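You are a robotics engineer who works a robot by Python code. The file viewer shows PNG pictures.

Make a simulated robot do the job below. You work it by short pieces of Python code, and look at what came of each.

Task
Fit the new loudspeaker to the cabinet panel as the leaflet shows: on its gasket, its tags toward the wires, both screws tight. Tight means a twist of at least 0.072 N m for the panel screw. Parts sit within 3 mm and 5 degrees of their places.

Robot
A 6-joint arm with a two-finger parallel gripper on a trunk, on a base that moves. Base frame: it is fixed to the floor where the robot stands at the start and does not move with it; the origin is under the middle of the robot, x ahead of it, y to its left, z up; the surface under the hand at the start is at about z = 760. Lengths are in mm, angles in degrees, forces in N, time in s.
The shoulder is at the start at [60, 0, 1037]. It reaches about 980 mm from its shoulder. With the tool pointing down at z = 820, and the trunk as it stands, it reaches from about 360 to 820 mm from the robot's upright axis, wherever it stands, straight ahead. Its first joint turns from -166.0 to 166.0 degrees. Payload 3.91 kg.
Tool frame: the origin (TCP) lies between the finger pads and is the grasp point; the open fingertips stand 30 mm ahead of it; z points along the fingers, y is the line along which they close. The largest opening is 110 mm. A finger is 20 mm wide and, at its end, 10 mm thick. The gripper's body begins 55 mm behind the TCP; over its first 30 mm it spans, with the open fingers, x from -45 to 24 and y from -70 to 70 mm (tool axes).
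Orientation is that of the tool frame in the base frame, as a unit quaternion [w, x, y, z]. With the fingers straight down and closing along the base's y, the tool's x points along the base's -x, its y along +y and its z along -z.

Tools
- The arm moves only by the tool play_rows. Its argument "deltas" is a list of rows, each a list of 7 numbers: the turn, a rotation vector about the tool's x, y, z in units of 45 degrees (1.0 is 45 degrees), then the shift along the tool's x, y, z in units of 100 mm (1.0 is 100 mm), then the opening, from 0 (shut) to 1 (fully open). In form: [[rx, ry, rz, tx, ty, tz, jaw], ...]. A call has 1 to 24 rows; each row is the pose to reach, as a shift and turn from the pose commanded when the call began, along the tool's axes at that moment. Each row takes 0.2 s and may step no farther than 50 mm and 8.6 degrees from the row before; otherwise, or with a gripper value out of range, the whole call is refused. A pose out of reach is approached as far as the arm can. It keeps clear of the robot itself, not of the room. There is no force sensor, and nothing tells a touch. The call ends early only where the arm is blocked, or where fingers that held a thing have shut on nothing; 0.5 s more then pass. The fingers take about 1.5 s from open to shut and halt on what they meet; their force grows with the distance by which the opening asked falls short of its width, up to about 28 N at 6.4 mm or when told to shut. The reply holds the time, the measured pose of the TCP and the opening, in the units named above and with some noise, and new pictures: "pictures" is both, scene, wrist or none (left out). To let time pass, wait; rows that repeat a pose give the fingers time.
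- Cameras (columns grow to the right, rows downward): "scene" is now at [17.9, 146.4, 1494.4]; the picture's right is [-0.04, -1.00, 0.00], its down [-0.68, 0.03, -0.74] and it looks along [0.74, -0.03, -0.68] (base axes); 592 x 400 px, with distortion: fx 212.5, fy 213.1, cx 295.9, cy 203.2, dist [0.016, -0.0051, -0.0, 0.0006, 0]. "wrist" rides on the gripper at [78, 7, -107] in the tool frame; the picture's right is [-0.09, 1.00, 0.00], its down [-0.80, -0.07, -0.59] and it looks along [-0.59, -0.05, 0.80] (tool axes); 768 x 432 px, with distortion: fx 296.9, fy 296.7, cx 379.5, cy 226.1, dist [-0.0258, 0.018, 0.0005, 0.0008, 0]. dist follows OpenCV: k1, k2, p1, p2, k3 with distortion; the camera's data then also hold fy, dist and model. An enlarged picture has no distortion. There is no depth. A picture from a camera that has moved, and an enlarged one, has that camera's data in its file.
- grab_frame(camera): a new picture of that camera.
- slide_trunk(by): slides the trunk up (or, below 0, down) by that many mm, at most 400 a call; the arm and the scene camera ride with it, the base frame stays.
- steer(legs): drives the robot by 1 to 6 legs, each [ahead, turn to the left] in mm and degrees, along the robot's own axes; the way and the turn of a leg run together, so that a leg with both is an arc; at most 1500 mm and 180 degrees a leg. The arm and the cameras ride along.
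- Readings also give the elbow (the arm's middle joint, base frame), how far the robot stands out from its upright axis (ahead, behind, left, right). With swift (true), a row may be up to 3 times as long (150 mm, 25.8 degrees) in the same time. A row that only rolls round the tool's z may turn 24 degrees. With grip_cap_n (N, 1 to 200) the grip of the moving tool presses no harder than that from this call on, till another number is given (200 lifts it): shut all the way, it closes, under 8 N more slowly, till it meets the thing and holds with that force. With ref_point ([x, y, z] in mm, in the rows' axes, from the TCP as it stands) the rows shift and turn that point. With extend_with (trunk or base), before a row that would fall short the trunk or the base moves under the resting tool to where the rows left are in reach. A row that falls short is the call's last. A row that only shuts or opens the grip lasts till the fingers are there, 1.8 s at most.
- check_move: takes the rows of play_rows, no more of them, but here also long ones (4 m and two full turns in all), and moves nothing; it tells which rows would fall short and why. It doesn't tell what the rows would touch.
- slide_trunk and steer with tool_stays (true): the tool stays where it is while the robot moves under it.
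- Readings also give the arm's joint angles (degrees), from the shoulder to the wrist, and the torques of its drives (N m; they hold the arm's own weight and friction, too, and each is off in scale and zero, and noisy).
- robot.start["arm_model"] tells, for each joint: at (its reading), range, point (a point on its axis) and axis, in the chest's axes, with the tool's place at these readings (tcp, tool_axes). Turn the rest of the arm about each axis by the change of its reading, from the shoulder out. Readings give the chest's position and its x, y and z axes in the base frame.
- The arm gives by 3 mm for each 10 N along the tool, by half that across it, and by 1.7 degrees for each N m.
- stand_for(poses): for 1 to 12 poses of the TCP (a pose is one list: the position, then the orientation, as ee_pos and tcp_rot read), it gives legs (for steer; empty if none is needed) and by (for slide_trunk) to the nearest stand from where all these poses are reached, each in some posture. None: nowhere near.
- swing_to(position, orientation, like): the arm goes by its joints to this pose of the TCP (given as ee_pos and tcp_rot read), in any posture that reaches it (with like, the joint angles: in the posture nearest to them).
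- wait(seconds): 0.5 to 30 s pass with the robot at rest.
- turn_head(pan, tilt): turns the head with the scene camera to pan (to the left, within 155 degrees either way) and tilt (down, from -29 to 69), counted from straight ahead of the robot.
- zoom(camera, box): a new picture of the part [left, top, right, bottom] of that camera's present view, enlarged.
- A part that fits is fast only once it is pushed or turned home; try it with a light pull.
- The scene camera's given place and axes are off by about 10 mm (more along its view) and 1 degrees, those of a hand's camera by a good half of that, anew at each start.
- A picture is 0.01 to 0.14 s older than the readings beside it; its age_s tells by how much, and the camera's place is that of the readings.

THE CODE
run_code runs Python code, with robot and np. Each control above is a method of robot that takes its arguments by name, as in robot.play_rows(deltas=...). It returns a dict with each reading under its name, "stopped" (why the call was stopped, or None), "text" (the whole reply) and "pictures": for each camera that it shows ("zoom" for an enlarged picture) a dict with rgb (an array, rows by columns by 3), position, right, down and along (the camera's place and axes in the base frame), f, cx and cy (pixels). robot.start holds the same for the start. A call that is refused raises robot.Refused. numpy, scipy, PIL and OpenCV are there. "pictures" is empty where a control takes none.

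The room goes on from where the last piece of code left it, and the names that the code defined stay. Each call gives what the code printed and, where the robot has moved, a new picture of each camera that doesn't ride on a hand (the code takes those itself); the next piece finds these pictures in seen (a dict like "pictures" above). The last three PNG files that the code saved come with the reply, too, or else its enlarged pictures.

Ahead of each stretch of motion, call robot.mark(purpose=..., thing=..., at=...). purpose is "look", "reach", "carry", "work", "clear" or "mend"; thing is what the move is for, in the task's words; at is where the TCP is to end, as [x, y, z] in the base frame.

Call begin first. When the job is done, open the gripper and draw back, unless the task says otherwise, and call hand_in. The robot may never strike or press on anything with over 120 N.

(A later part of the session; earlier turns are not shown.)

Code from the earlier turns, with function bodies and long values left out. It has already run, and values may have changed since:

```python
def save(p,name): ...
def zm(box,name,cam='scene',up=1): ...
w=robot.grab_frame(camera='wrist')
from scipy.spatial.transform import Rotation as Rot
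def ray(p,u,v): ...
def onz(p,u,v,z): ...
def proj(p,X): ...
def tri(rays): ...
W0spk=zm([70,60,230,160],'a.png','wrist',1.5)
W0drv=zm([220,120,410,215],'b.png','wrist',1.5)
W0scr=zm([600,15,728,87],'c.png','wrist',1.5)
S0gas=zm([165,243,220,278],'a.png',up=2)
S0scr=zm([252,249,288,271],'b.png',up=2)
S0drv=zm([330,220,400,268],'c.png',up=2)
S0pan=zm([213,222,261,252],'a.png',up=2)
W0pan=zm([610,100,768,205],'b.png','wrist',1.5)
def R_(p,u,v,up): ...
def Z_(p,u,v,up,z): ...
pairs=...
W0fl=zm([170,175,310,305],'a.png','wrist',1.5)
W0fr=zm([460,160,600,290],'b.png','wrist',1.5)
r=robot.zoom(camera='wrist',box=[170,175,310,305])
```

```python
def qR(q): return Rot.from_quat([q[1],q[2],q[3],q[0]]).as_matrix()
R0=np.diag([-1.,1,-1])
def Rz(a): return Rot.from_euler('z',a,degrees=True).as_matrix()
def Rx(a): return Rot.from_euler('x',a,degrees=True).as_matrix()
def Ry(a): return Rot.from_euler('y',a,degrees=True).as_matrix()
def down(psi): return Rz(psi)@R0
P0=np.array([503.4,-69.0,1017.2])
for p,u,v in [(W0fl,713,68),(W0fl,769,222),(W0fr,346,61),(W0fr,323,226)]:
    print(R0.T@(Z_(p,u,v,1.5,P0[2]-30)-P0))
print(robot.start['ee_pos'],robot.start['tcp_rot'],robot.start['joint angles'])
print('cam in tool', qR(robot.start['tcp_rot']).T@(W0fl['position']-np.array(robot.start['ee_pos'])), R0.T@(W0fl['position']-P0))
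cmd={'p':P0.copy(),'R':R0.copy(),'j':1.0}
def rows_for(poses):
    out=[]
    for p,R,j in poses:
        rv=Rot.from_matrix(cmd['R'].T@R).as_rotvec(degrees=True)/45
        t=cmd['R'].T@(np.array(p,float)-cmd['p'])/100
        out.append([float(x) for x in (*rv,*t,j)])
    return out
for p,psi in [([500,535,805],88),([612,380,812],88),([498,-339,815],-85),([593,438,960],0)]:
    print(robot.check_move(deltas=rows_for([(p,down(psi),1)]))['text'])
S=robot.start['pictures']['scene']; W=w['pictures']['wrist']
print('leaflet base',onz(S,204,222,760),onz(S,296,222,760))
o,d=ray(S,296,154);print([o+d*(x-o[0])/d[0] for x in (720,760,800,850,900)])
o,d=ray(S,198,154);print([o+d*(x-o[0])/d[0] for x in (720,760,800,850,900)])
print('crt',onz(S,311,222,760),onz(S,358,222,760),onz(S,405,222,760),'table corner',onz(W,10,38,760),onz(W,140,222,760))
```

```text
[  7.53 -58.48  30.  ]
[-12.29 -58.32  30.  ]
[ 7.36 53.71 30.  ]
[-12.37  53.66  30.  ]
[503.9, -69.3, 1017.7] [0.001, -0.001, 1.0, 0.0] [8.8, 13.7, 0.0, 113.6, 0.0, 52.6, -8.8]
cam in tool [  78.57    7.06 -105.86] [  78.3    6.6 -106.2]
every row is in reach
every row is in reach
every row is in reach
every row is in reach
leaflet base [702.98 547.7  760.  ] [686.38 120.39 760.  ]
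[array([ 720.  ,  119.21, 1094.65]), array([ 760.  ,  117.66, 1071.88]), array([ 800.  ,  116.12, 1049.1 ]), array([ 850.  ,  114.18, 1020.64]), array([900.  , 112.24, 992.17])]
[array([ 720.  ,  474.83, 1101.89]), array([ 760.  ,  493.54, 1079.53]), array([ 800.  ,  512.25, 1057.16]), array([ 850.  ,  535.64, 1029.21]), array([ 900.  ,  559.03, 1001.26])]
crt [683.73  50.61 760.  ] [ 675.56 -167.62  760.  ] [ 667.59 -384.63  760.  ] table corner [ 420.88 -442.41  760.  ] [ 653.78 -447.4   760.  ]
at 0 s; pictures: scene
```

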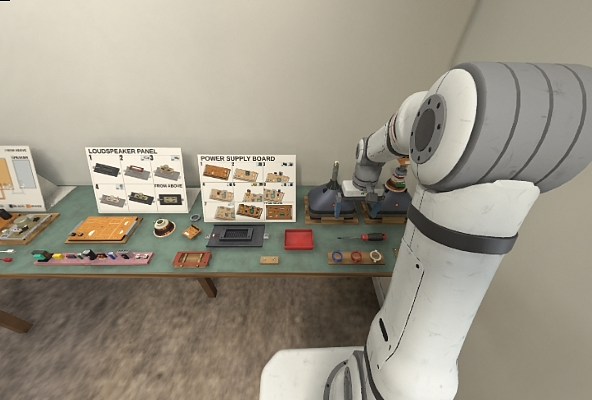

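```python
LOG=[]
def play(poses,**kw):
    r=robot.play_rows(deltas=rows_for(poses),**kw)
    if r['stopped']: print('STOPPED',r['text'])
    else: cmd['p'],cmd['R'],cmd['j']=np.array(poses[-1][0],float),poses[-1][1].copy(),poses[-1][2]
    LOG.append((cmd['p'].copy(),cmd['R'].copy(),r))
    e=Rot.from_matrix(qR(r['tcp_rot'])@cmd['R'].T).as_rotvec(degrees=True)
    print('t',r['t'],'cmd',cmd['p'],'err',np.array(r['ee_pos'])-cmd['p'],'roterr',e,'grip',r['grip_width'],'\n q',r['joint angles'],'tau',r['joint torques'],'chest',r['chest position'])
    return r
def seg(a,b,vmax=42,wmax=7.5,nmin=2,ease=0.5):
    p0,Ra,j0=a;p1,Rb,j1=b;p0=np.array(p0,float);p1=np.array(p1,float)
    rv=Rot.from_matrix(Ra.T@Rb).as_rotvec(degrees=True);L=np.linalg.norm(p1-p0);A=np.linalg.norm(rv)
    n=nmin
    while True:
        t=np.linspace(0,1,n+1);s=(1-ease)*t+ease*(3*t*t-2*t**3);m=np.diff(s).max()
        if m*L<=vmax and m*A<=wmax:break
        n+=1
    return [(p0+(p1-p0)*x,Ra@Rot.from_rotvec(rv*x,degrees=True).as_matrix(),j0+(j1-j0)*x) for x in s[1:]]
def cur(): return (cmd['p'].copy(),cmd['R'].copy(),cmd['j'])
def go(p,R=None,j=None,vmax=42,wmax=7.5,nmin=2,ease=0.5,**kw):
    R=cmd['R'] if R is None else R;j=cmd['j'] if j is None else j
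    return play(seg(cur(),(p,R,j),vmax,wmax,nmin,ease),**kw)
def zat(X,half,name,cam='wrist',up=None,full=None):
    f=full if full is not None else robot.grab_frame(camera=cam)['pictures'][cam]
    u,v=proj(f,X);H,Wd=f['rgb'].shape[:2];hh=half*H/Wd
    u=min(max(u,half),Wd-half);v=min(max(v,hh),H-hh)
    z=zm([float(u-half),float(v-hh),float(u+half),float(v+hh)],name,cam,up or (1.5 if cam=='wrist' else 2))
    z['cam']=cam;z['k']=len(LOG)-1
    return z
robot.mark(purpose='reach',thing='gasket',at=[501,535,803])
r=go([515,300,930],down(45),0.9,pictures='wrist')
W1=r['pictures']['wrist'];save(W1,'w.png')
print('cam in tool',cmd['R'].T@(W1['position']-cmd['p']),qR(r['tcp_rot']).T@(W1['position']-np.array(r['ee_pos'])))
W1pan=zat([612,380,780],85,'a.png');W1gas=zat([501,535,775],80,'b.png')
print(W1['position'],W1pan['position'],W1gas['position'])
```

```text
t 3.0 cmd [515. 300. 930.] err [-1.2 -0.3  0.8] roterr [-0.06 -0.15  0.13] grip 99.2 
 q [-33.5, 32.1, 0.0, 100.0, -0.3, 47.8, -11.3] tau [1.8, -21.96, -0.67, -9.26, 0.14, -0.13, -0.2] chest [0.2, -0.2, 1036.9]
cam in tool [  78.98    8.41 -108.2 ] [  77.79    7.68 -107.5 ]
[ 453.2  250.1 1038.2] [ 453.2  250.1 1038.2] [ 453.2  250.1 1038.2]
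at 3 s; pictures: scene, w.png, a.png, b.png
```

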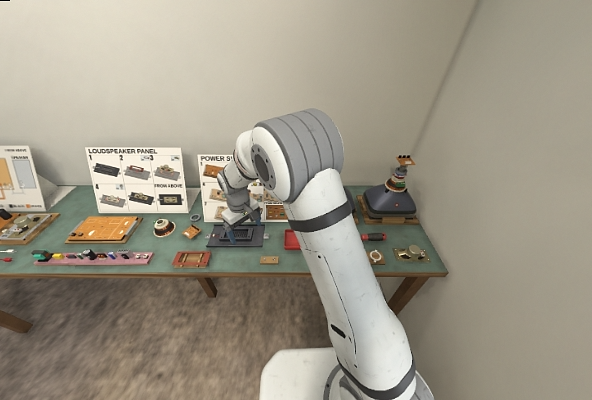

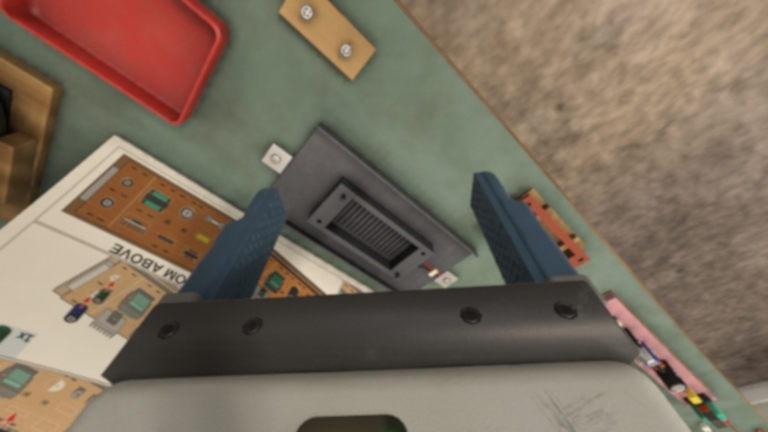

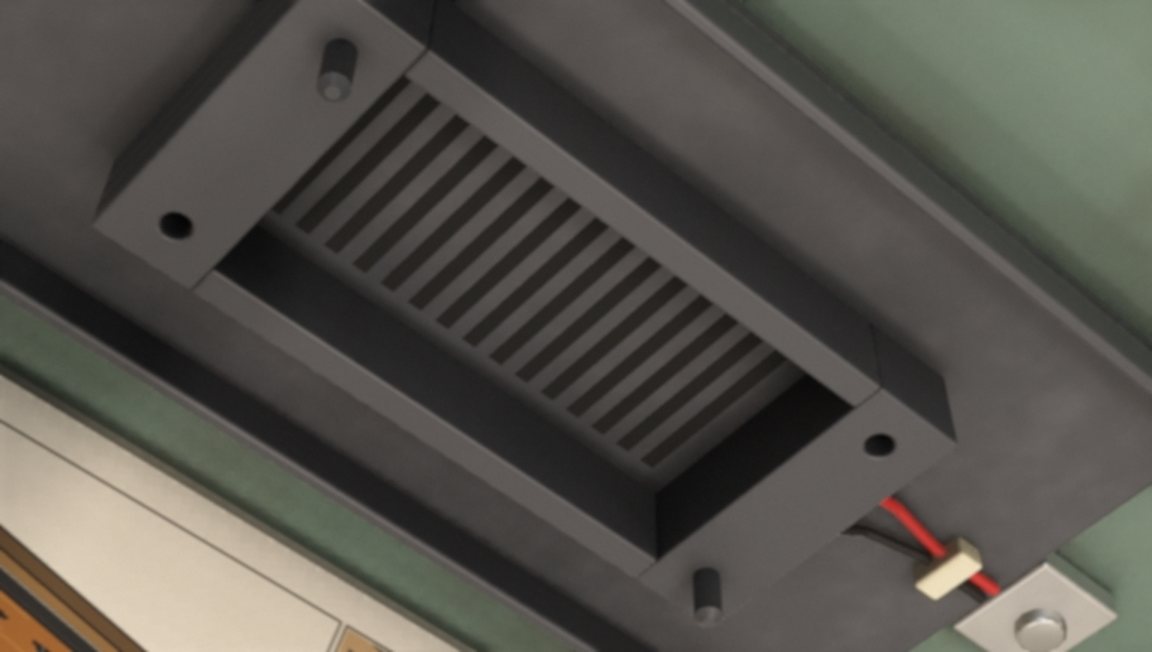

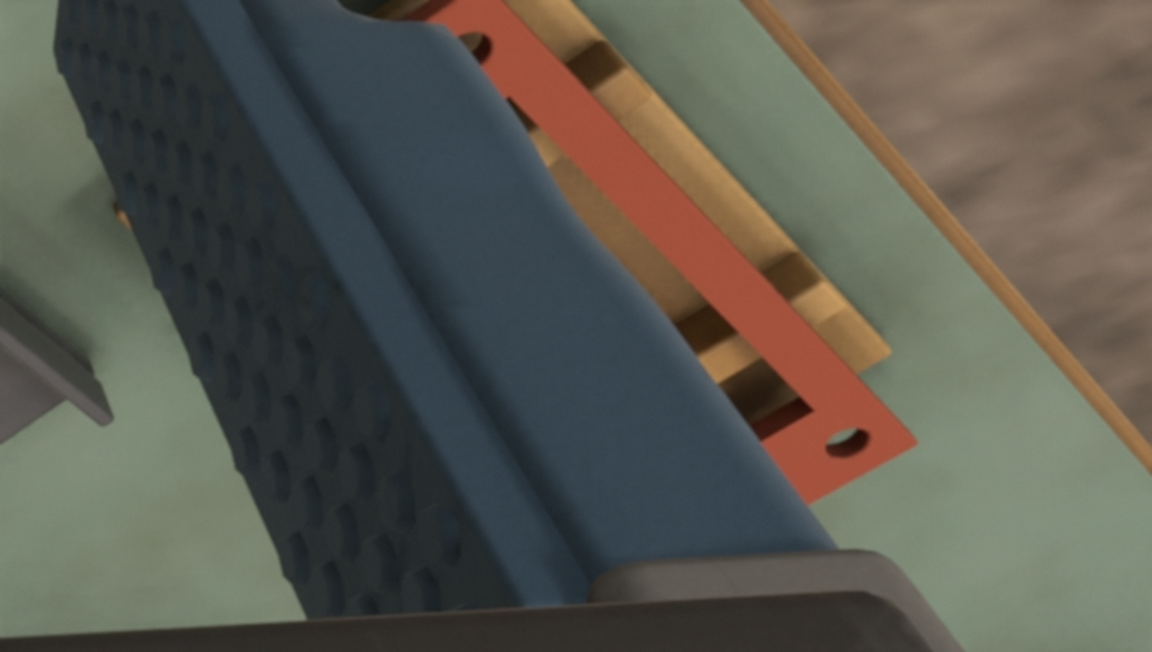

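```python
W1scr=zat([490,234,770],75,'a.png');S1spk=zat([498,-339,775],32,'b.png','scene');W1tab=zm([235,110,395,200],'c.png','wrist',1.5)
def camR(p): 
    M=np.array([p['right'],p['down'],p['along']],float).T;U,_,Vt=np.linalg.svd(M);return U@Vt
np.set_printoptions(precision=4,suppress=True)
print(R0.T@camR(W0fl));print(qR(robot.start['tcp_rot']).T@camR(W0fl));print(cmd['R'].T@camR(W1));print(qR(r['tcp_rot']).T@camR(W1));print(r['tcp_rot'],r['robot x, y, heading'],S1spk['position'],S1spk['along'],S0pan['along'])
np.set_printoptions(precision=2,suppress=True)
```

```text
[[-0.085  -0.801  -0.5926]
 [ 0.9964 -0.069  -0.0498]
 [-0.001  -0.5946  0.804 ]]
[[-0.087  -0.8021 -0.5909]
 [ 0.9962 -0.0706 -0.051 ]
 [-0.0008 -0.593   0.8052]]
[[-0.0894 -0.8002 -0.5931]
 [ 0.996  -0.0703 -0.0552]
 [ 0.0025 -0.5957  0.8032]]
[[-0.0917 -0.8006 -0.5921]
 [ 0.9958 -0.0737 -0.0545]
 [ 0.     -0.5946  0.804 ]]
[0.001, -0.384, 0.924, -0.001] [-1.2, -0.5, 0.0] [  18.   146.2 1494.4] [ 0.7352 -0.0281 -0.6773] [ 0.7352 -0.0281 -0.6772]
at 3 s; pictures: a.png, b.png, c.png
```

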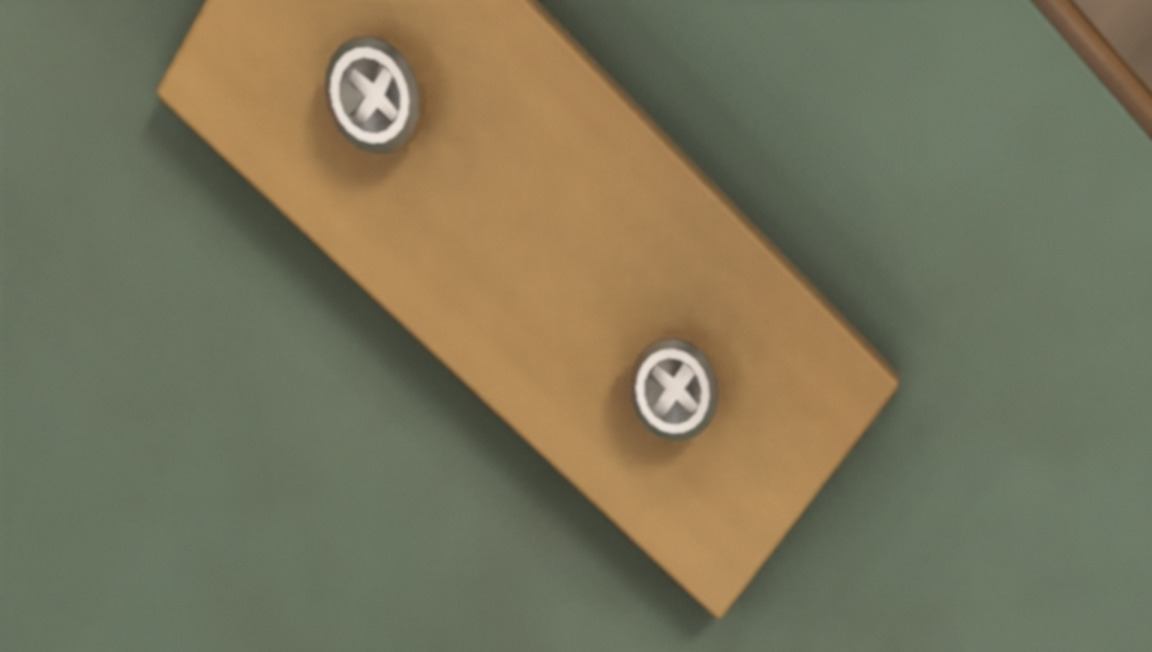

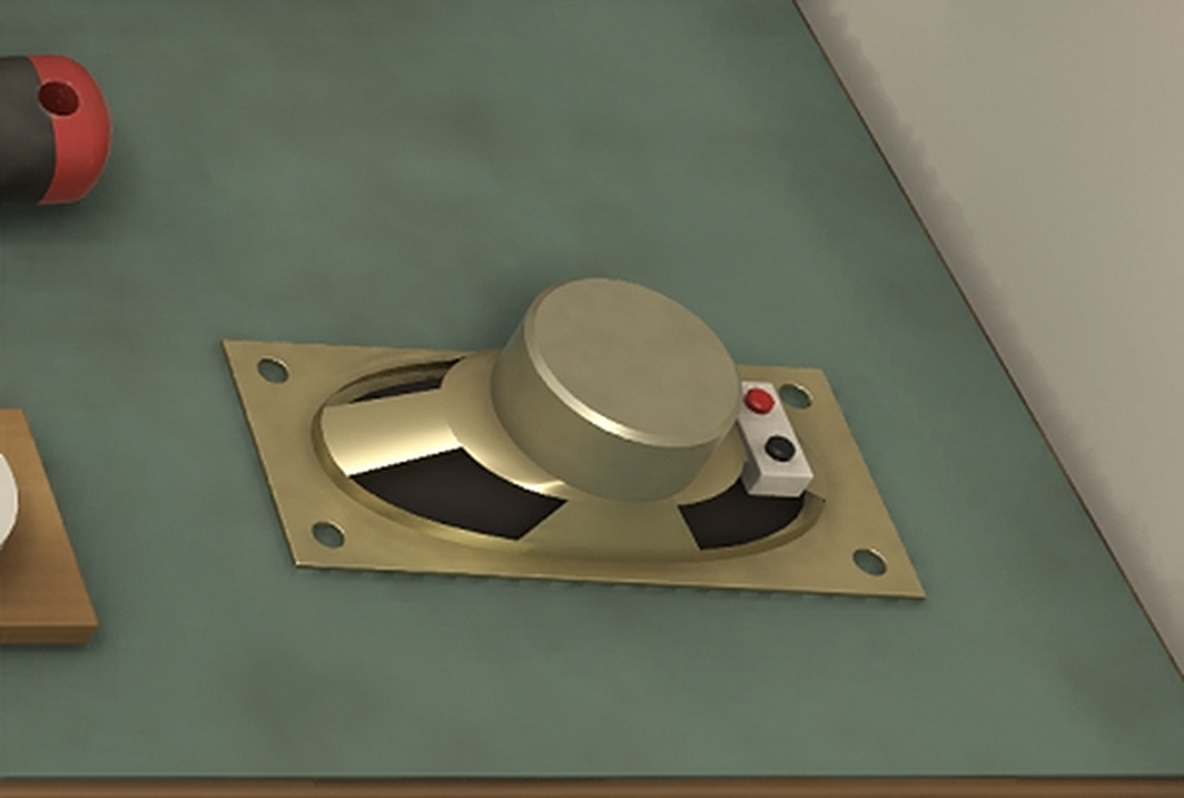

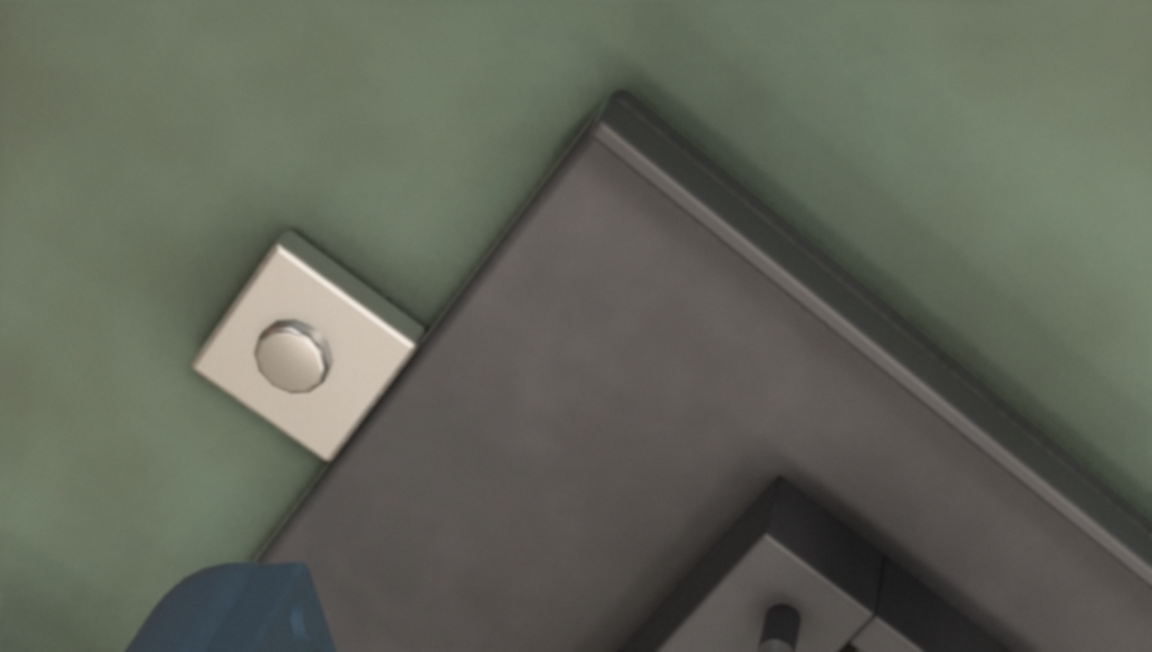

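```python
r=go([501,525,860],down(88),0.75,pictures='wrist')
W2=r['pictures']['wrist'];save(W2,'w.png')
print('cam in tool',cmd['R'].T@(W2['position']-cmd['p']),qR(r['tcp_rot']).T@(W2['position']-np.array(r['ee_pos'])))
W2a=zat([500,485,775],85,'a.png');W2b=zat([503,585,775],70,'b.png')
```

```text
t 5.2 cmd [501. 525. 860.] err [-1.5 -0.9 -1.5] roterr [0.16 0.16 0.22] grip 82.6 
 q [-49.9, 55.8, 0.0, 66.8, 0.3, 57.5, -38.4] tau [1.77, -28.75, -0.87, -9.84, 0.28, -0.18, -0.21] chest [0.1, -0.3, 1036.9]
cam in tool [  79.28    6.64 -105.8 ] [  78.01    5.77 -107.5 ]
at 5 s; pictures: scene, w.png, a.png, b.png
```

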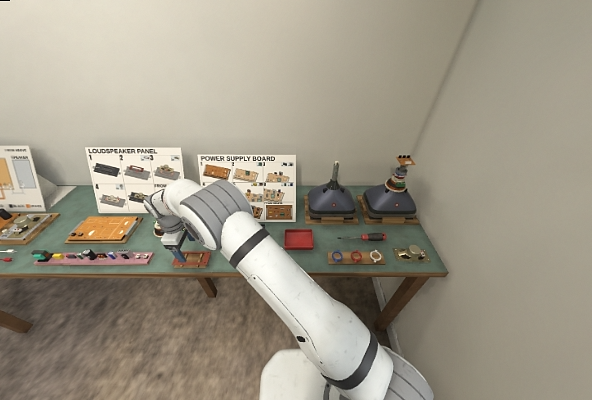

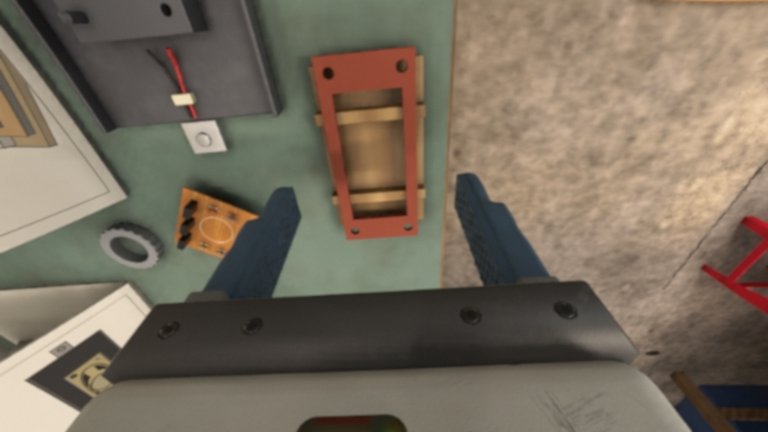

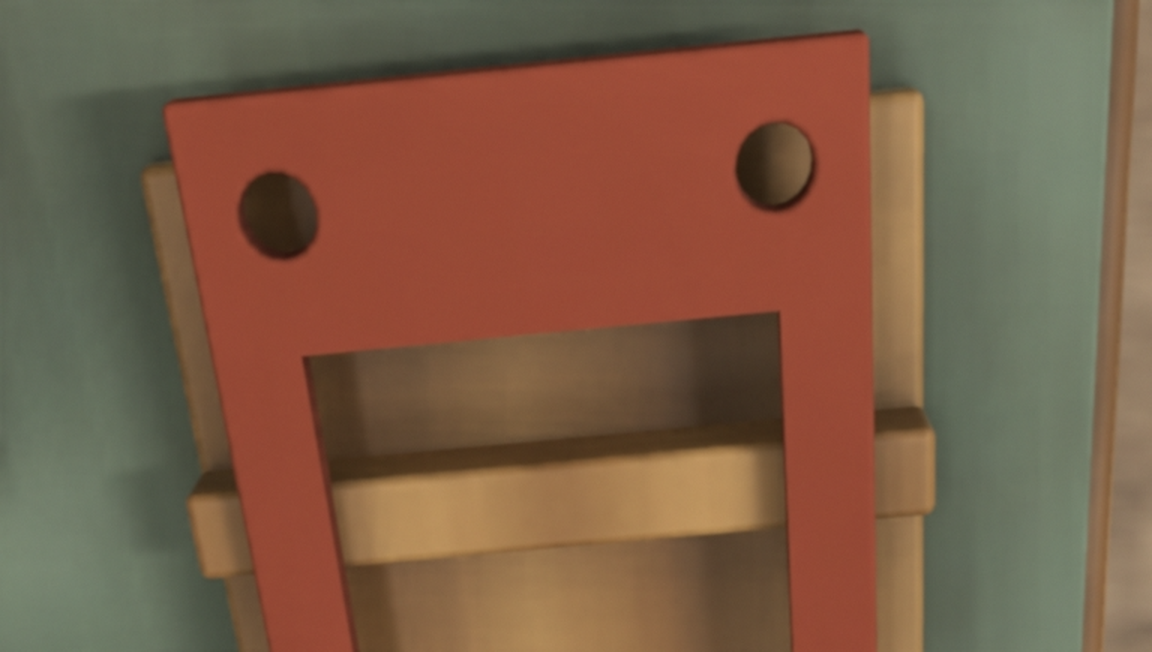

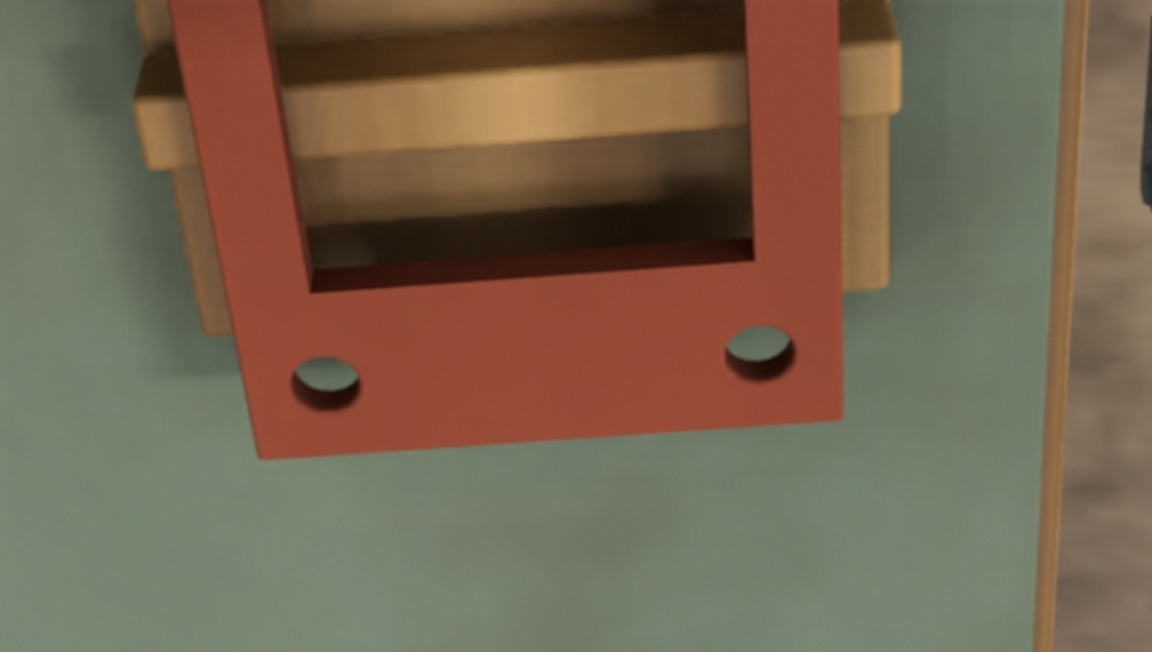

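```python
W2pan=zm([45,0,215,96],'a.png','wrist',1.5);W2f=zm([260,150,500,240],'b.png','wrist',1.5);S2f=zat([501,525,810],30,'c.png','scene')
```

```text
at 5 s; pictures: a.png, b.png, c.png
```

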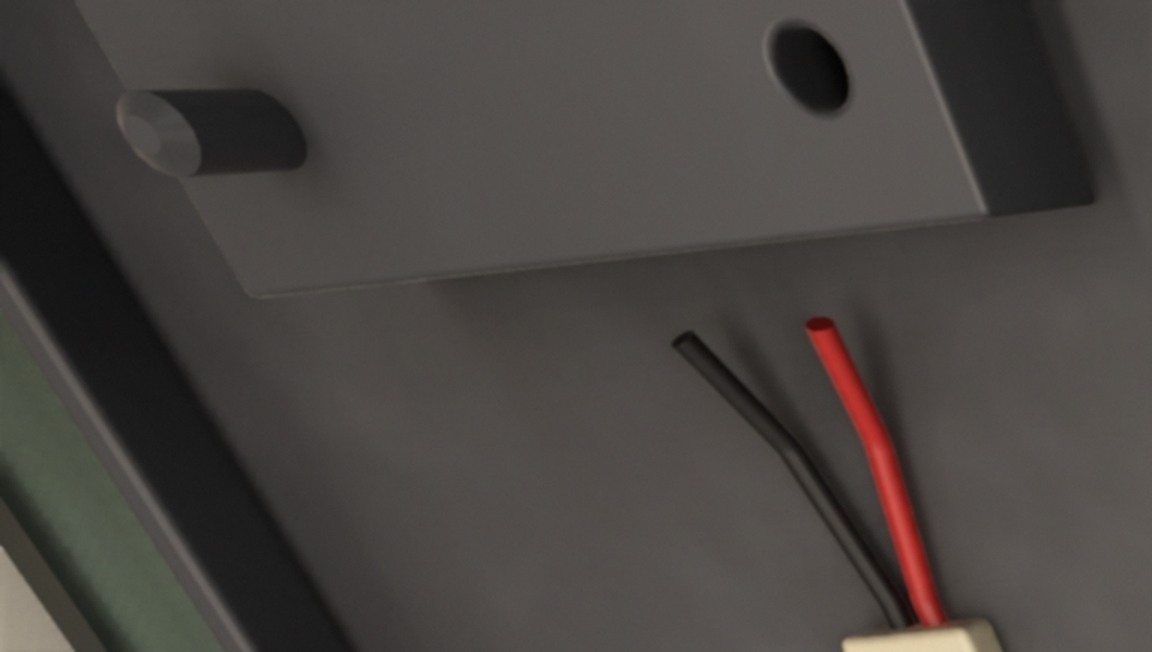

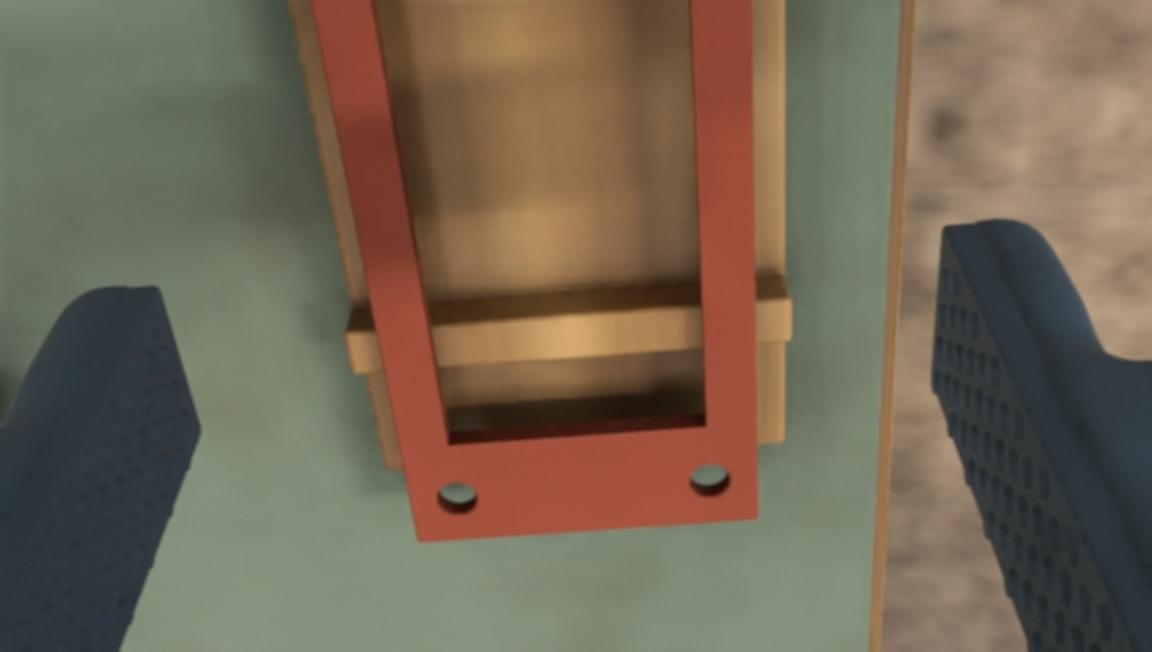

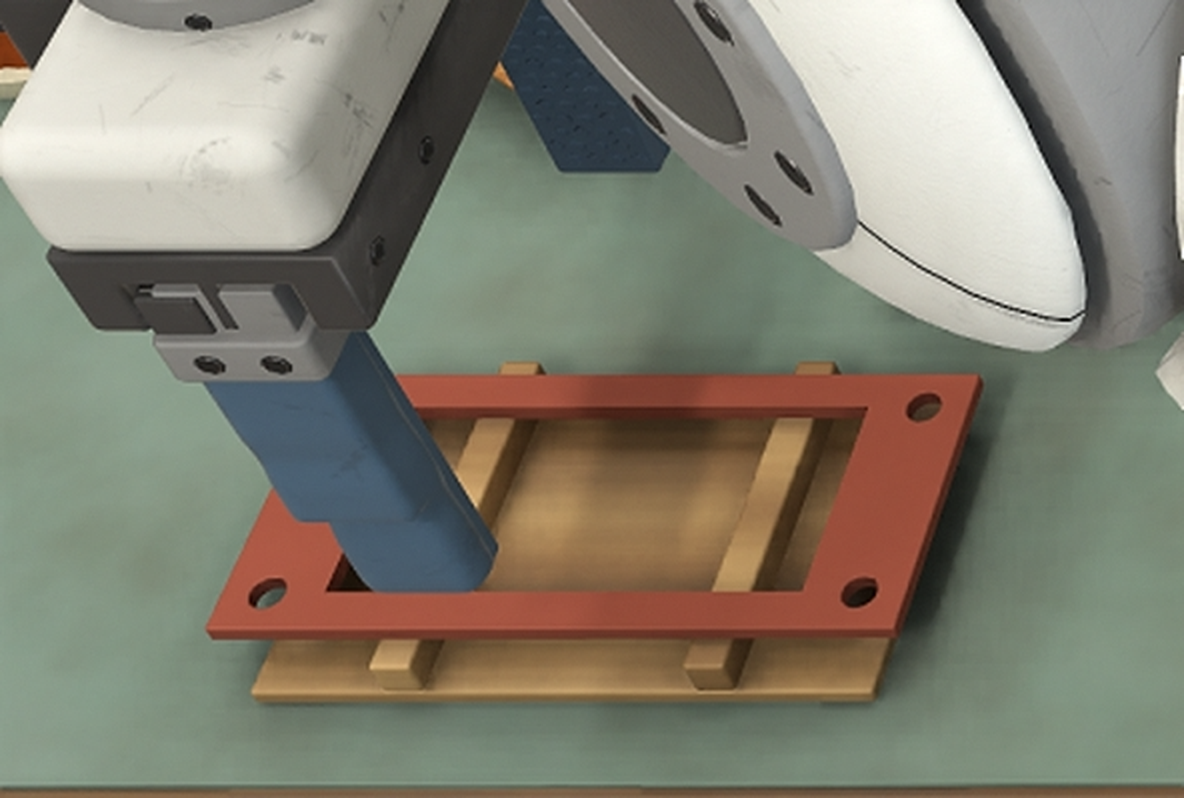

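```python
from scipy.optimize import least_squares
NOM=[(robot.start,W0fl),(LOG[0][2],W1),(LOG[1][2],W2)]
def nominal():
    t=np.mean([qR(r['tcp_rot']).T@(p['position']-np.array(r['ee_pos'])) for r,p in NOM],0)
    R=Rot.from_matrix([qR(r['tcp_rot']).T@camR(p) for r,p in NOM]).mean().as_matrix()
    return t,R
TN,RN=nominal()
def isW(p): return p['rgb'].shape[1]==768
def toolpose(p):
    R=camR(p)@RN.T;return p['position']-R@TN,R
OBS=[]
def ob(p,**pts):
    up=1.5 if isW(p) else 2
    for k,(u,v) in pts.items(): OBS.append((p,k,np.array([((u+.5)/up-.5-p['cx'])/p['f'],((v+.5)/up-.5-p['cy'])/p['f']])))
for k,(a,b) in pairs.items():
    if k in('tip','boxNRb'):continue
    ob(a[0],**{k:a[1:]});ob(b[0],**{k:b[1:]})
ob(S0pan,holeNL=(211,399.5),boxNL=(141,441),pinFLtop=(259,170))
ob(S0gas,gFL=(272,205),gFR=(989,203),gNR=(896,482),gNL=(140,484),ghFL=(302,240),ghFR=(927,238.5),ghNL=(208,442.5),ghNR=(856.5,441),giFL=(363,240),giFR=(866,238),giNL=(272,441),giNR=(798,439))
ob(W0spk,spkNR=(126,150),spkNL=(883,155),spkFR=(305,478),spkNRh=(200,199),spkNLh=(848,203))
ob(S1spk,spkFL=(222,339),spkFLh=(272.5,370),spkNL=(297,565),spkNLh=(328.5,533.5),spkNR=(925,596),spkNRh=(870,561),spkFR=(822,368))
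ob(W1pan,holeFR=(176,225.5),holeNL=(879,444.5),boxFR=(93,225),boxNL=(957,439),pinNRtop=(332.5,90),pinFLtop=(708,617))
ob(W1gas,gNL=(918,441),ghNL=(847.5,443))
ob(W1scr,scrR=(370,95),scrL=(673,390),blkFR=(157,93),blkFL=(720,619),blkNL=(899,383))
ob(W2a,gFR=(165,103),gNR=(866,32),ghFR=(278.5,215),ghNR=(776.5,166),giFR=(303,356),giNR=(780,311))
ob(W2b,gFL=(259,460),gNL=(843,419),ghFL=(326.5,383),ghNL=(760,353),giFL=(310,293),giNL=(755,261))
ob(W2pan,holeNL=(807,67),boxNL=(988,215),pinFLtop=(141,134))
FING=[]
def fo(p,w,pts):
    for (sx,sy),(u,v) in pts.items(): FING.append((sx,sy,w,np.array([((u+.5)/1.5-.5-p['cx'])/p['f'],((v+.5)/1.5-.5-p['cy'])/p['f']])))
fo(W0fl,110,{(1,-1):(713,68),(-1,-1):(769,222)});fo(W0fr,110,{(1,1):(346,61),(-1,1):(323,226)})
fo(W2f,82.5,{(1,-1):(158,286),(-1,-1):(202,432),(1,1):(944,226),(-1,1):(931,385)})
GROUPS=[['gFL','gFR','gNR','gNL','ghFL','ghFR','ghNL','ghNR','giFL','giFR','giNL','giNR'],['holeFR','holeNL','boxNR','boxFR','boxNL'],['pinNRtop','pinFLtop'],['blkFL','blkFR','blkNL','blkNR'],['scrL','scrR'],['spkFL','spkFLh','spkNL','spkNLh','spkNR','spkNRh','spkFR']]
PT={};VC={};CW=np.zeros(6);CS=np.zeros(6)
def vkey(p): return tuple(np.round(p['position'],1))
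def rv(x): return Rot.from_rotvec(x,degrees=True).as_matrix()
def campose(p,cw=None,cs=None,vc=None):
    cw=CW if cw is None else cw;cs=CS if cs is None else cs;vc=VC if vc is None else vc
    if isW(p):
        t,R=toolpose(p);e=vc.get(vkey(p),np.zeros(6));t=t+e[:3];R=rv(e[3:])@R
        return t+R@(TN+cw[:3]),R@rv(cw[3:])@RN
    return p['position']+cs[:3],rv(cs[3:])@camR(p)
def BA(sp=0.2,sr=0.03,show=True):
    global CW,CS,VC,PT,FP
    from collections import Counter
    cnt=Counter(k for k,_ in {(k,vkey(p) if isW(p) else 0) for p,k,_ in OBS})
    obs=[o for o in OBS if cnt[o[1]]>1];names=sorted({o[1] for o in obs});views=sorted({vkey(o[0]) for o in obs if isW(o[0])})
    X0=[PT[n] if n in PT else tri([(p['position'],camR(p)@np.r_[x,1]/np.linalg.norm(np.r_[x,1])) for p,k,x in obs if k==n])[0] for n in names]
    pics={vkey(o[0]):o[0] for o in obs};nv=len(views)
    def un(x): return x[:6],x[6:12],x[12:14],dict(zip(views,x[14:14+6*nv].reshape(-1,6))),dict(zip(names,x[14+6*nv:].reshape(-1,3)))
    def res(x):
        cw,cs,fp,vc,pt=un(x);cp={k:campose(p,cw,cs,vc) for k,p in pics.items()};o=[]
        for p,k,xy in obs:
            t,R=cp[vkey(p)];c=R.T@(pt[k]-t);o+=list((c[:2]/c[2]-xy)/np.hypot(0.6/p['f'],0.08/c[2]))
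        for sx,sy,w_,xy in FING:
            c=(rv(cw[3:])@RN).T@(np.array([sx*(9.7+fp[0]),sy*(w_/2+fp[1]),30])-TN-cw[:3]);o+=list((c[:2]/c[2]-xy)/(0.25/c[2]))
        for g in GROUPS:
            zs=np.array([pt[k][2] for k in g if k in pt]);o+=list((zs-zs.mean())/0.08)
        o+=list(cw/[4,4,4,.6,.6,.6])+list(cs/[10,10,10,1,1,1])+list(fp/[1,.7])
        for v in views:o+=list(vc[v]/[sp,sp,sp,sr,sr,sr])
        return np.array(o)
    s=least_squares(res,np.r_[CW,CS,0,0,np.zeros(6*nv),np.ravel(X0)],method='lm')
    CW,CS,FP,VC,PT=un(s.x);sd=np.sqrt(np.diag(np.linalg.inv(s.jac.T@s.jac)))
    print('chi2',2*s.cost,'dof',len(s.fun)-len(s.x),'\nCW',CW,'+-',sd[:6],'\nCS',CS,'FP',FP)
    for v in views:print(np.array(v),VC[v])
    for i,(p,k,xy) in enumerate(obs):
        if np.abs(s.fun[2*i:2*i+2]).max()>2.5:print('outlier',k,p['position'],s.fun[2*i:2*i+2])
    print('fing',s.fun[2*len(obs):2*len(obs)+2*len(FING)])
    if show:
        for n in names:print(n,PT[n])
BA()
BA(0.8,0.15,False);print(PT['gFL'],PT['gNR'],PT['holeNL'])
```

```text
chi2 114.05060912824965 dof 111 
CW [ 0.99  2.59  4.01  0.14 -0.16 -0.13] +- [0.54 0.22 0.86 0.04 0.07 0.06] 
CS [ 7.85 -2.25  0.42 -0.12  0.37  0.09] FP [-0.04 -0.08]
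[ 425.1  -62.4 1123.4] [-0.01  0.05  0.28  0.04  0.   -0.04]
[ 453.2  250.1 1038.2] [ 0.17 -0.08 -0.38 -0.05 -0.02  0.01]
[491.6 446.  965.8] [-0.16  0.03  0.11  0.02  0.02  0.01]
outlier giNR [  17.9  146.4 1494.4] [-2.77  0.93]
outlier boxNL [ 453.2  250.1 1038.2] [0.7  2.69]
fing [-0.37  0.66 -0.82  0.36  0.31 -0.52  0.61 -0.36  0.55  0.03  0.68  1.21
 -0.9  -0.47 -0.3  -1.32]
blkFL [504.07 264.43 764.12]
blkFR [502.21 194.54 764.06]
blkNL [474.54 265.16 764.09]
blkNR [472.54 195.23 764.05]
boxFR [640.43 308.64 780.97]
boxNL [584.98 443.88 780.93]
boxNR [580.98 310.15 780.94]
gFL [533.12 594.75 774.89]
gFR [528.62 462.9  774.91]
gNL [475.38 596.61 774.89]
gNR [471.33 464.76 774.87]
ghFL [524.91 586.13 774.9 ]
ghFR [521.24 472.12 774.91]
ghNL [483.01 587.66 774.94]
ghNR [479.26 473.48 774.91]
giFL [524.64 575.27 774.9 ]
giFR [521.61 483.28 774.92]
giNL [482.83 576.63 774.92]
giNR [479.88 484.51 774.92]
hanghole [ 581.73 -248.82  781.17]
holeFR [632.07 318.6  780.99]
holeNL [593.72 433.82 781.02]
pinFLtop [635.89 432.36 791.65]
pinNRtop [589.99 319.59 791.62]
scrL [488.8  247.74 772.34]
scrR [487.82 211.73 772.33]
spkFL [ 534.59 -278.76  752.24]
spkFLh [ 525.95 -287.16  752.25]
spkFR [ 522.4  -411.2   752.23]
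spkNL [ 476.4  -273.51  752.24]
spkNLh [ 483.54 -283.28  752.25]
spkNR [ 464.44 -405.68  752.24]
spkNRh [ 473.13 -398.02  752.24]
chi2 79.0041677503357 dof 111 
CW [ 1.98  2.89  2.52  0.25 -0.18 -0.18] +- [0.74 0.41 1.12 0.11 0.13 0.1 ] 
CS [ 7.37 -1.06  0.89 -0.26  0.31  0.09] FP [0.08 0.48]
[ 425.1  -62.4 1123.4] [ 0.18  0.14  1.05  0.02  0.05 -0.18]
[ 453.2  250.1 1038.2] [ 0.2   0.11 -0.65 -0.1  -0.06 -0.01]
[491.6 446.  965.8] [-0.43 -0.25 -0.41  0.1   0.15  0.09]
outlier boxNL [ 453.2  250.1 1038.2] [0.51 2.76]
fing [ 0.01  0.27 -0.52 -0.05  0.06 -0.05  0.27  0.14  0.28 -0.21  0.34  0.97
 -0.56 -0.16 -0.04 -0.99]
[532.44 593.55 776.19] [470.98 463.61 776.16] [593.05 432.98 782.54]
at 5 s; pictures: none, as the robot has not moved
```

```python
BA(0.4,0.06,False)
def tp(p=None):
    p=p or robot.grab_frame(camera='wrist')['pictures']['wrist'];t,R=toolpose(p)
    print('tool(cam)',t,'err',t-cmd['p'],'rot',Rot.from_matrix(R@cmd['R'].T).as_rotvec(degrees=True));return t,R
tp(W2)
r=go([502.3,530.0,801],down(88.1),0.66,vmax=20,ease=1,pictures='wrist')
W3=r['pictures']['wrist'];NOM.append((r,W3));tp(W3)
W3a=zat([500,478,775],100,'a.png');W3b=zat([503,575,775],100,'b.png');S3f=zat([498,533,785],26,'c.png','scene')
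```

```text
chi2 94.85246341478872 dof 111 
CW [ 1.75  2.8   3.13  0.21 -0.22 -0.15] +- [0.64 0.28 1.   0.07 0.09 0.08] 
CS [ 7.39 -1.92  0.58 -0.17  0.31  0.09] FP [0.04 0.28]
[ 425.1  -62.4 1123.4] [ 0.03  0.07  0.57  0.05  0.01 -0.1 ]
[ 453.2  250.1 1038.2] [ 0.26  0.01 -0.55 -0.07 -0.04  0.01]
[491.6 446.  965.8] [-0.31 -0.07 -0.02  0.04  0.05  0.05]
outlier boxNL [ 453.2  250.1 1038.2] [0.68 2.74]
fing [-0.16  0.48 -0.6   0.15  0.14 -0.28  0.37 -0.11  0.34 -0.07  0.47  1.1
 -0.7  -0.32 -0.15 -1.16]
tool(cam) [500.6  524.18 859.05] err [-0.4  -0.82 -0.95] rot [0.17 0.19 0.16]
t 6.5 cmd [502.3 530.  801. ] err [ 1.2 -0.3  0. ] roterr [-0.08 -0.08 -0.04] grip 72.2 
 q [-50.2, 61.5, 0.0, 64.8, 0.1, 53.6, -37.9] tau [1.22, -29.93, -0.74, -9.65, 0.26, -0.18, -0.24] chest [0.3, 0.1, 1036.9]
tool(cam) [503.51 529.24 799.86] err [ 1.21 -0.76 -1.14] rot [ 0.15 -0.04 -0.  ]
at 7 s; pictures: scene, a.png, b.png, c.png
```

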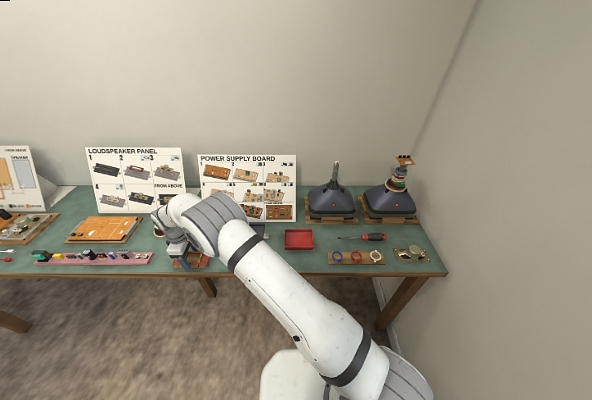

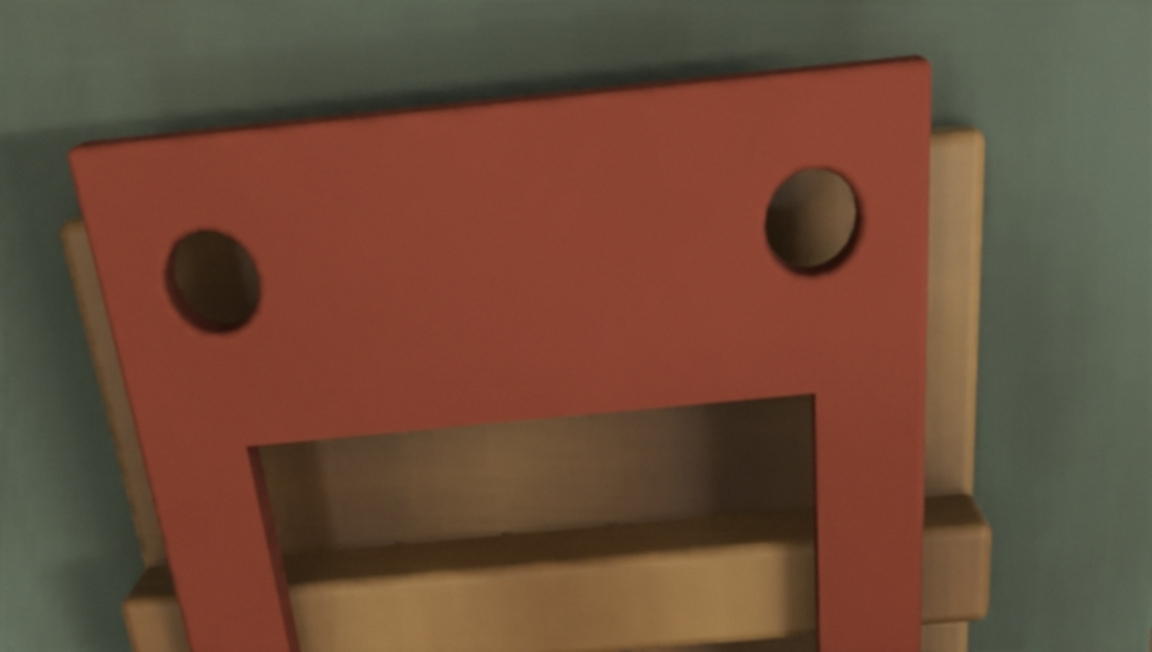

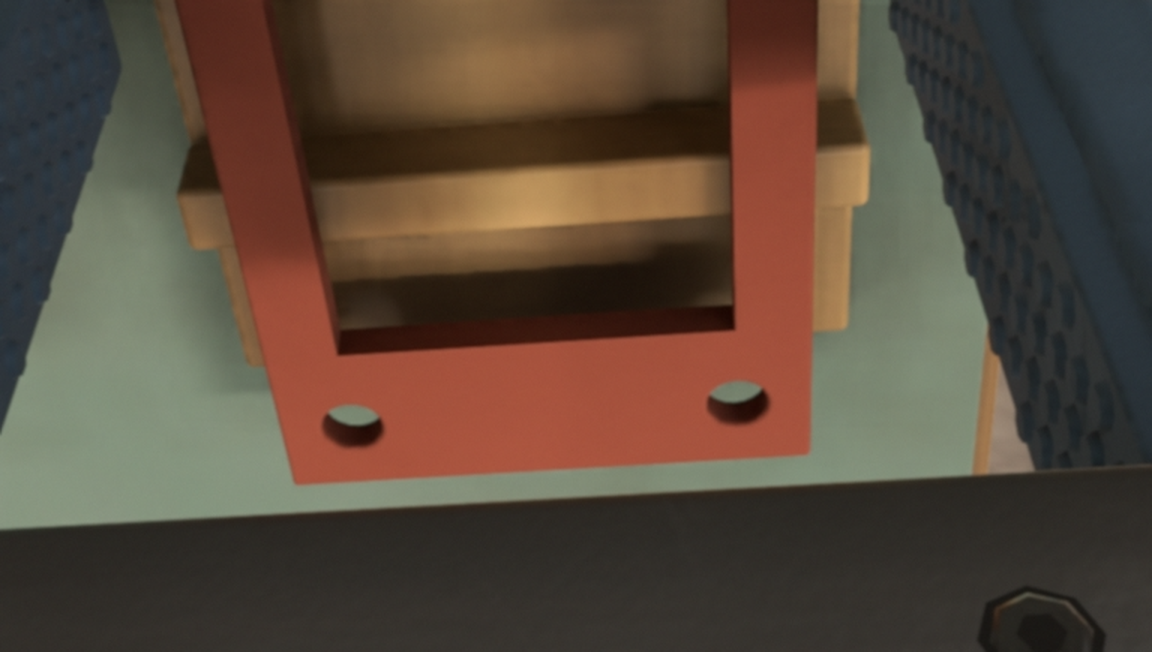

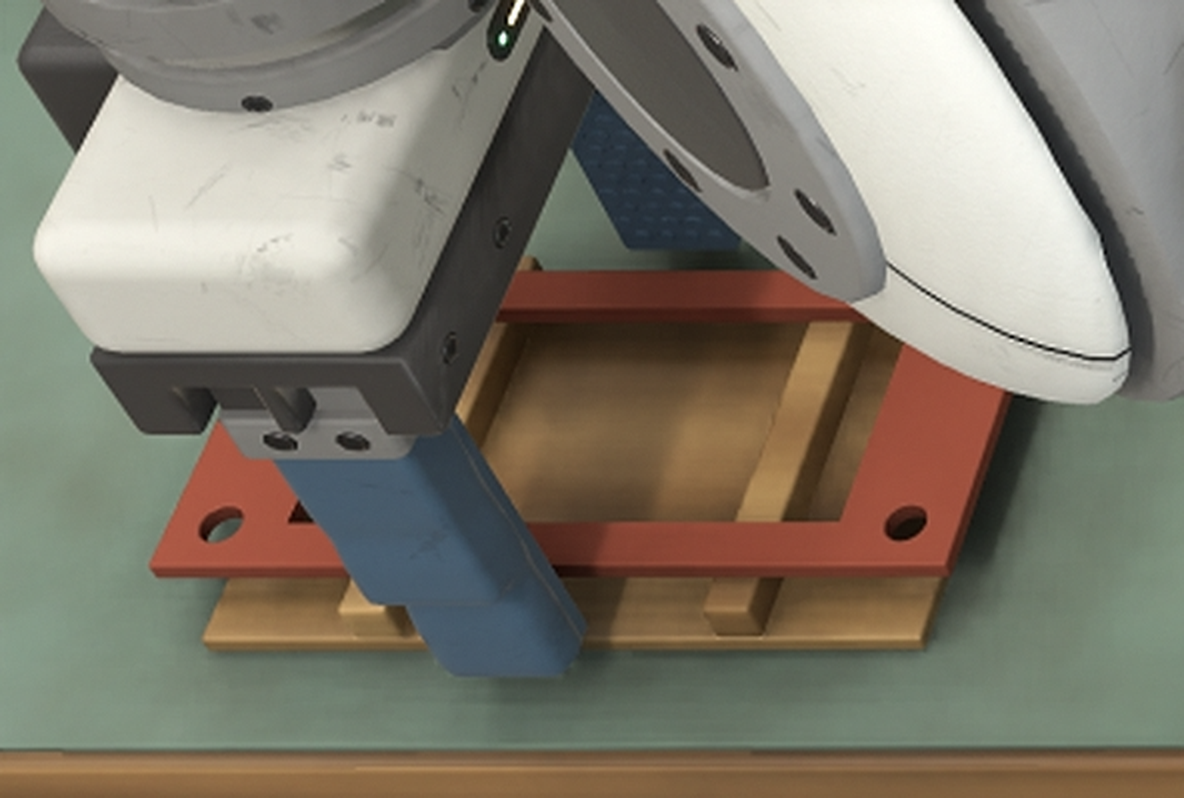

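```python
ob(W3a,ghFR=(213.5,281.5),ghNR=(814.5,221),giFR=(247,446),giNR=(816,393),gFR=(69,156),gNR=(932,64))
ob(W3b,ghFL=(353,426),ghNL=(738,402.5),giFL=(338,355),giNL=(735,329),gFL=(295,485),gNL=(810,454))
BA(0.4,0.06,False)
def cray(p,u,v):
    up=1.5 if isW(p) else 2;t,R=campose(p);d=R@np.array([((u+.5)/up-.5-p['cx'])/p['f'],((v+.5)/up-.5-p['cy'])/p['f'],1]);return t,d/np.linalg.norm(d)
def cz(p,u,v,z): o,d=cray(p,u,v);return o+d*(z-o[2])/d[2]
def cproj(p,X):
    up=1.5 if isW(p) else 2;t,R=campose(p);c=R.T@(np.array(X,float)-t);return (np.array([p['cx'],p['cy']])+p['f']*c[:2]/c[2]+.5)*up-.5
def ctool(p):
    t,R=toolpose(p);e=VC.get(vkey(p),np.zeros(6));return t+e[:3],rv(e[3:])@R
t,R=ctool(W3);print(t,'gasket',np.mean([PT[k] for k in GROUPS[0]],0))
for sx in(1,-1):
  for sy in (1,-1):print(sx,sy,cproj(S3f,t+R@[sx*9.7,sy*36.2,30]), cproj(S2f,ctool(W2)[0]+ctool(W2)[1]@[sx*9.7,sy*41.2,30]))
for th in (2,2.5,3):print(th,cproj(W3b,PT['giFL']-[0,0,th]))
```

```text
chi2 141.59091736080165 dof 135 
CW [ 1.15  2.94  3.99  0.28 -0.2  -0.12] +- [0.62 0.28 0.98 0.06 0.08 0.07] 
CS [ 6.66 -0.85 -0.88 -0.25  0.24  0.07] FP [-0.03 -0.03]
[ 425.1  -62.4 1123.4] [-0.01 -0.02  0.64  0.06  0.   -0.09]
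[ 453.2  250.1 1038.2] [ 0.35 -0.14 -0.9  -0.1  -0.04  0.01]
[491.6 446.  965.8] [ 0.27 -0.42 -0.81  0.01  0.03  0.05]
[494.  451.1 906.6] [-0.61  0.58  1.08  0.04  0.02 -0.  ]
outlier boxNL [ 453.2  250.1 1038.2] [0.73 2.82]
fing [-0.3   0.43 -0.74  0.08  0.38 -0.29  0.66 -0.08  0.5  -0.14  0.65  1.01
 -0.86 -0.3  -0.27 -1.11]
[502.89 529.82 800.93] gasket [502.68 529.38 774.03]
1 1 [593.19 612.5 ] [503.94 537.27]
1 -1 [739.51 244.25] [660.41 169.57]
-1 1 [475.44 612.41] [396.12 537.39]
-1 -1 [629.08 244.1 ] [560.59 169.59]
2 [339.68 341.83]
2.5 [340.08 338.55]
3 [340.49 335.29]
at 7 s; pictures: none, as the robot has not moved
```

```python
p=np.array([502.0,529.8,799.0])
r=play([(p,down(88.1),0.60),(p,down(88.1),0.0)],grip_cap_n=12,pictures='wrist')
W4=r['pictures']['wrist'];NOM.append((r,W4));tp(W4);save(W4,'w.png')
W4m=zat([502,530,772],120,'a.png');S4f=zat([498,533,785],26,'c.png','scene')
```

```text
t 7.8 cmd [502.  529.8 799. ] err [-0.4  0.5  0.3] roterr [-0.08  0.08 -0.04] grip 57.3 
 q [-50.2, 61.7, 0.0, 64.8, 0.1, 53.5, -37.9] tau [1.55, -29.6, -0.97, -9.84, 0.18, -0.21, -0.25] chest [0.2, 0.0, 1036.9]
tool(cam) [501.03 530.54 797.76] err [-0.97  0.74 -1.24] rot [0.09 0.04 0.1 ]
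at 8 s; pictures: scene, w.png, a.png, c.png
```

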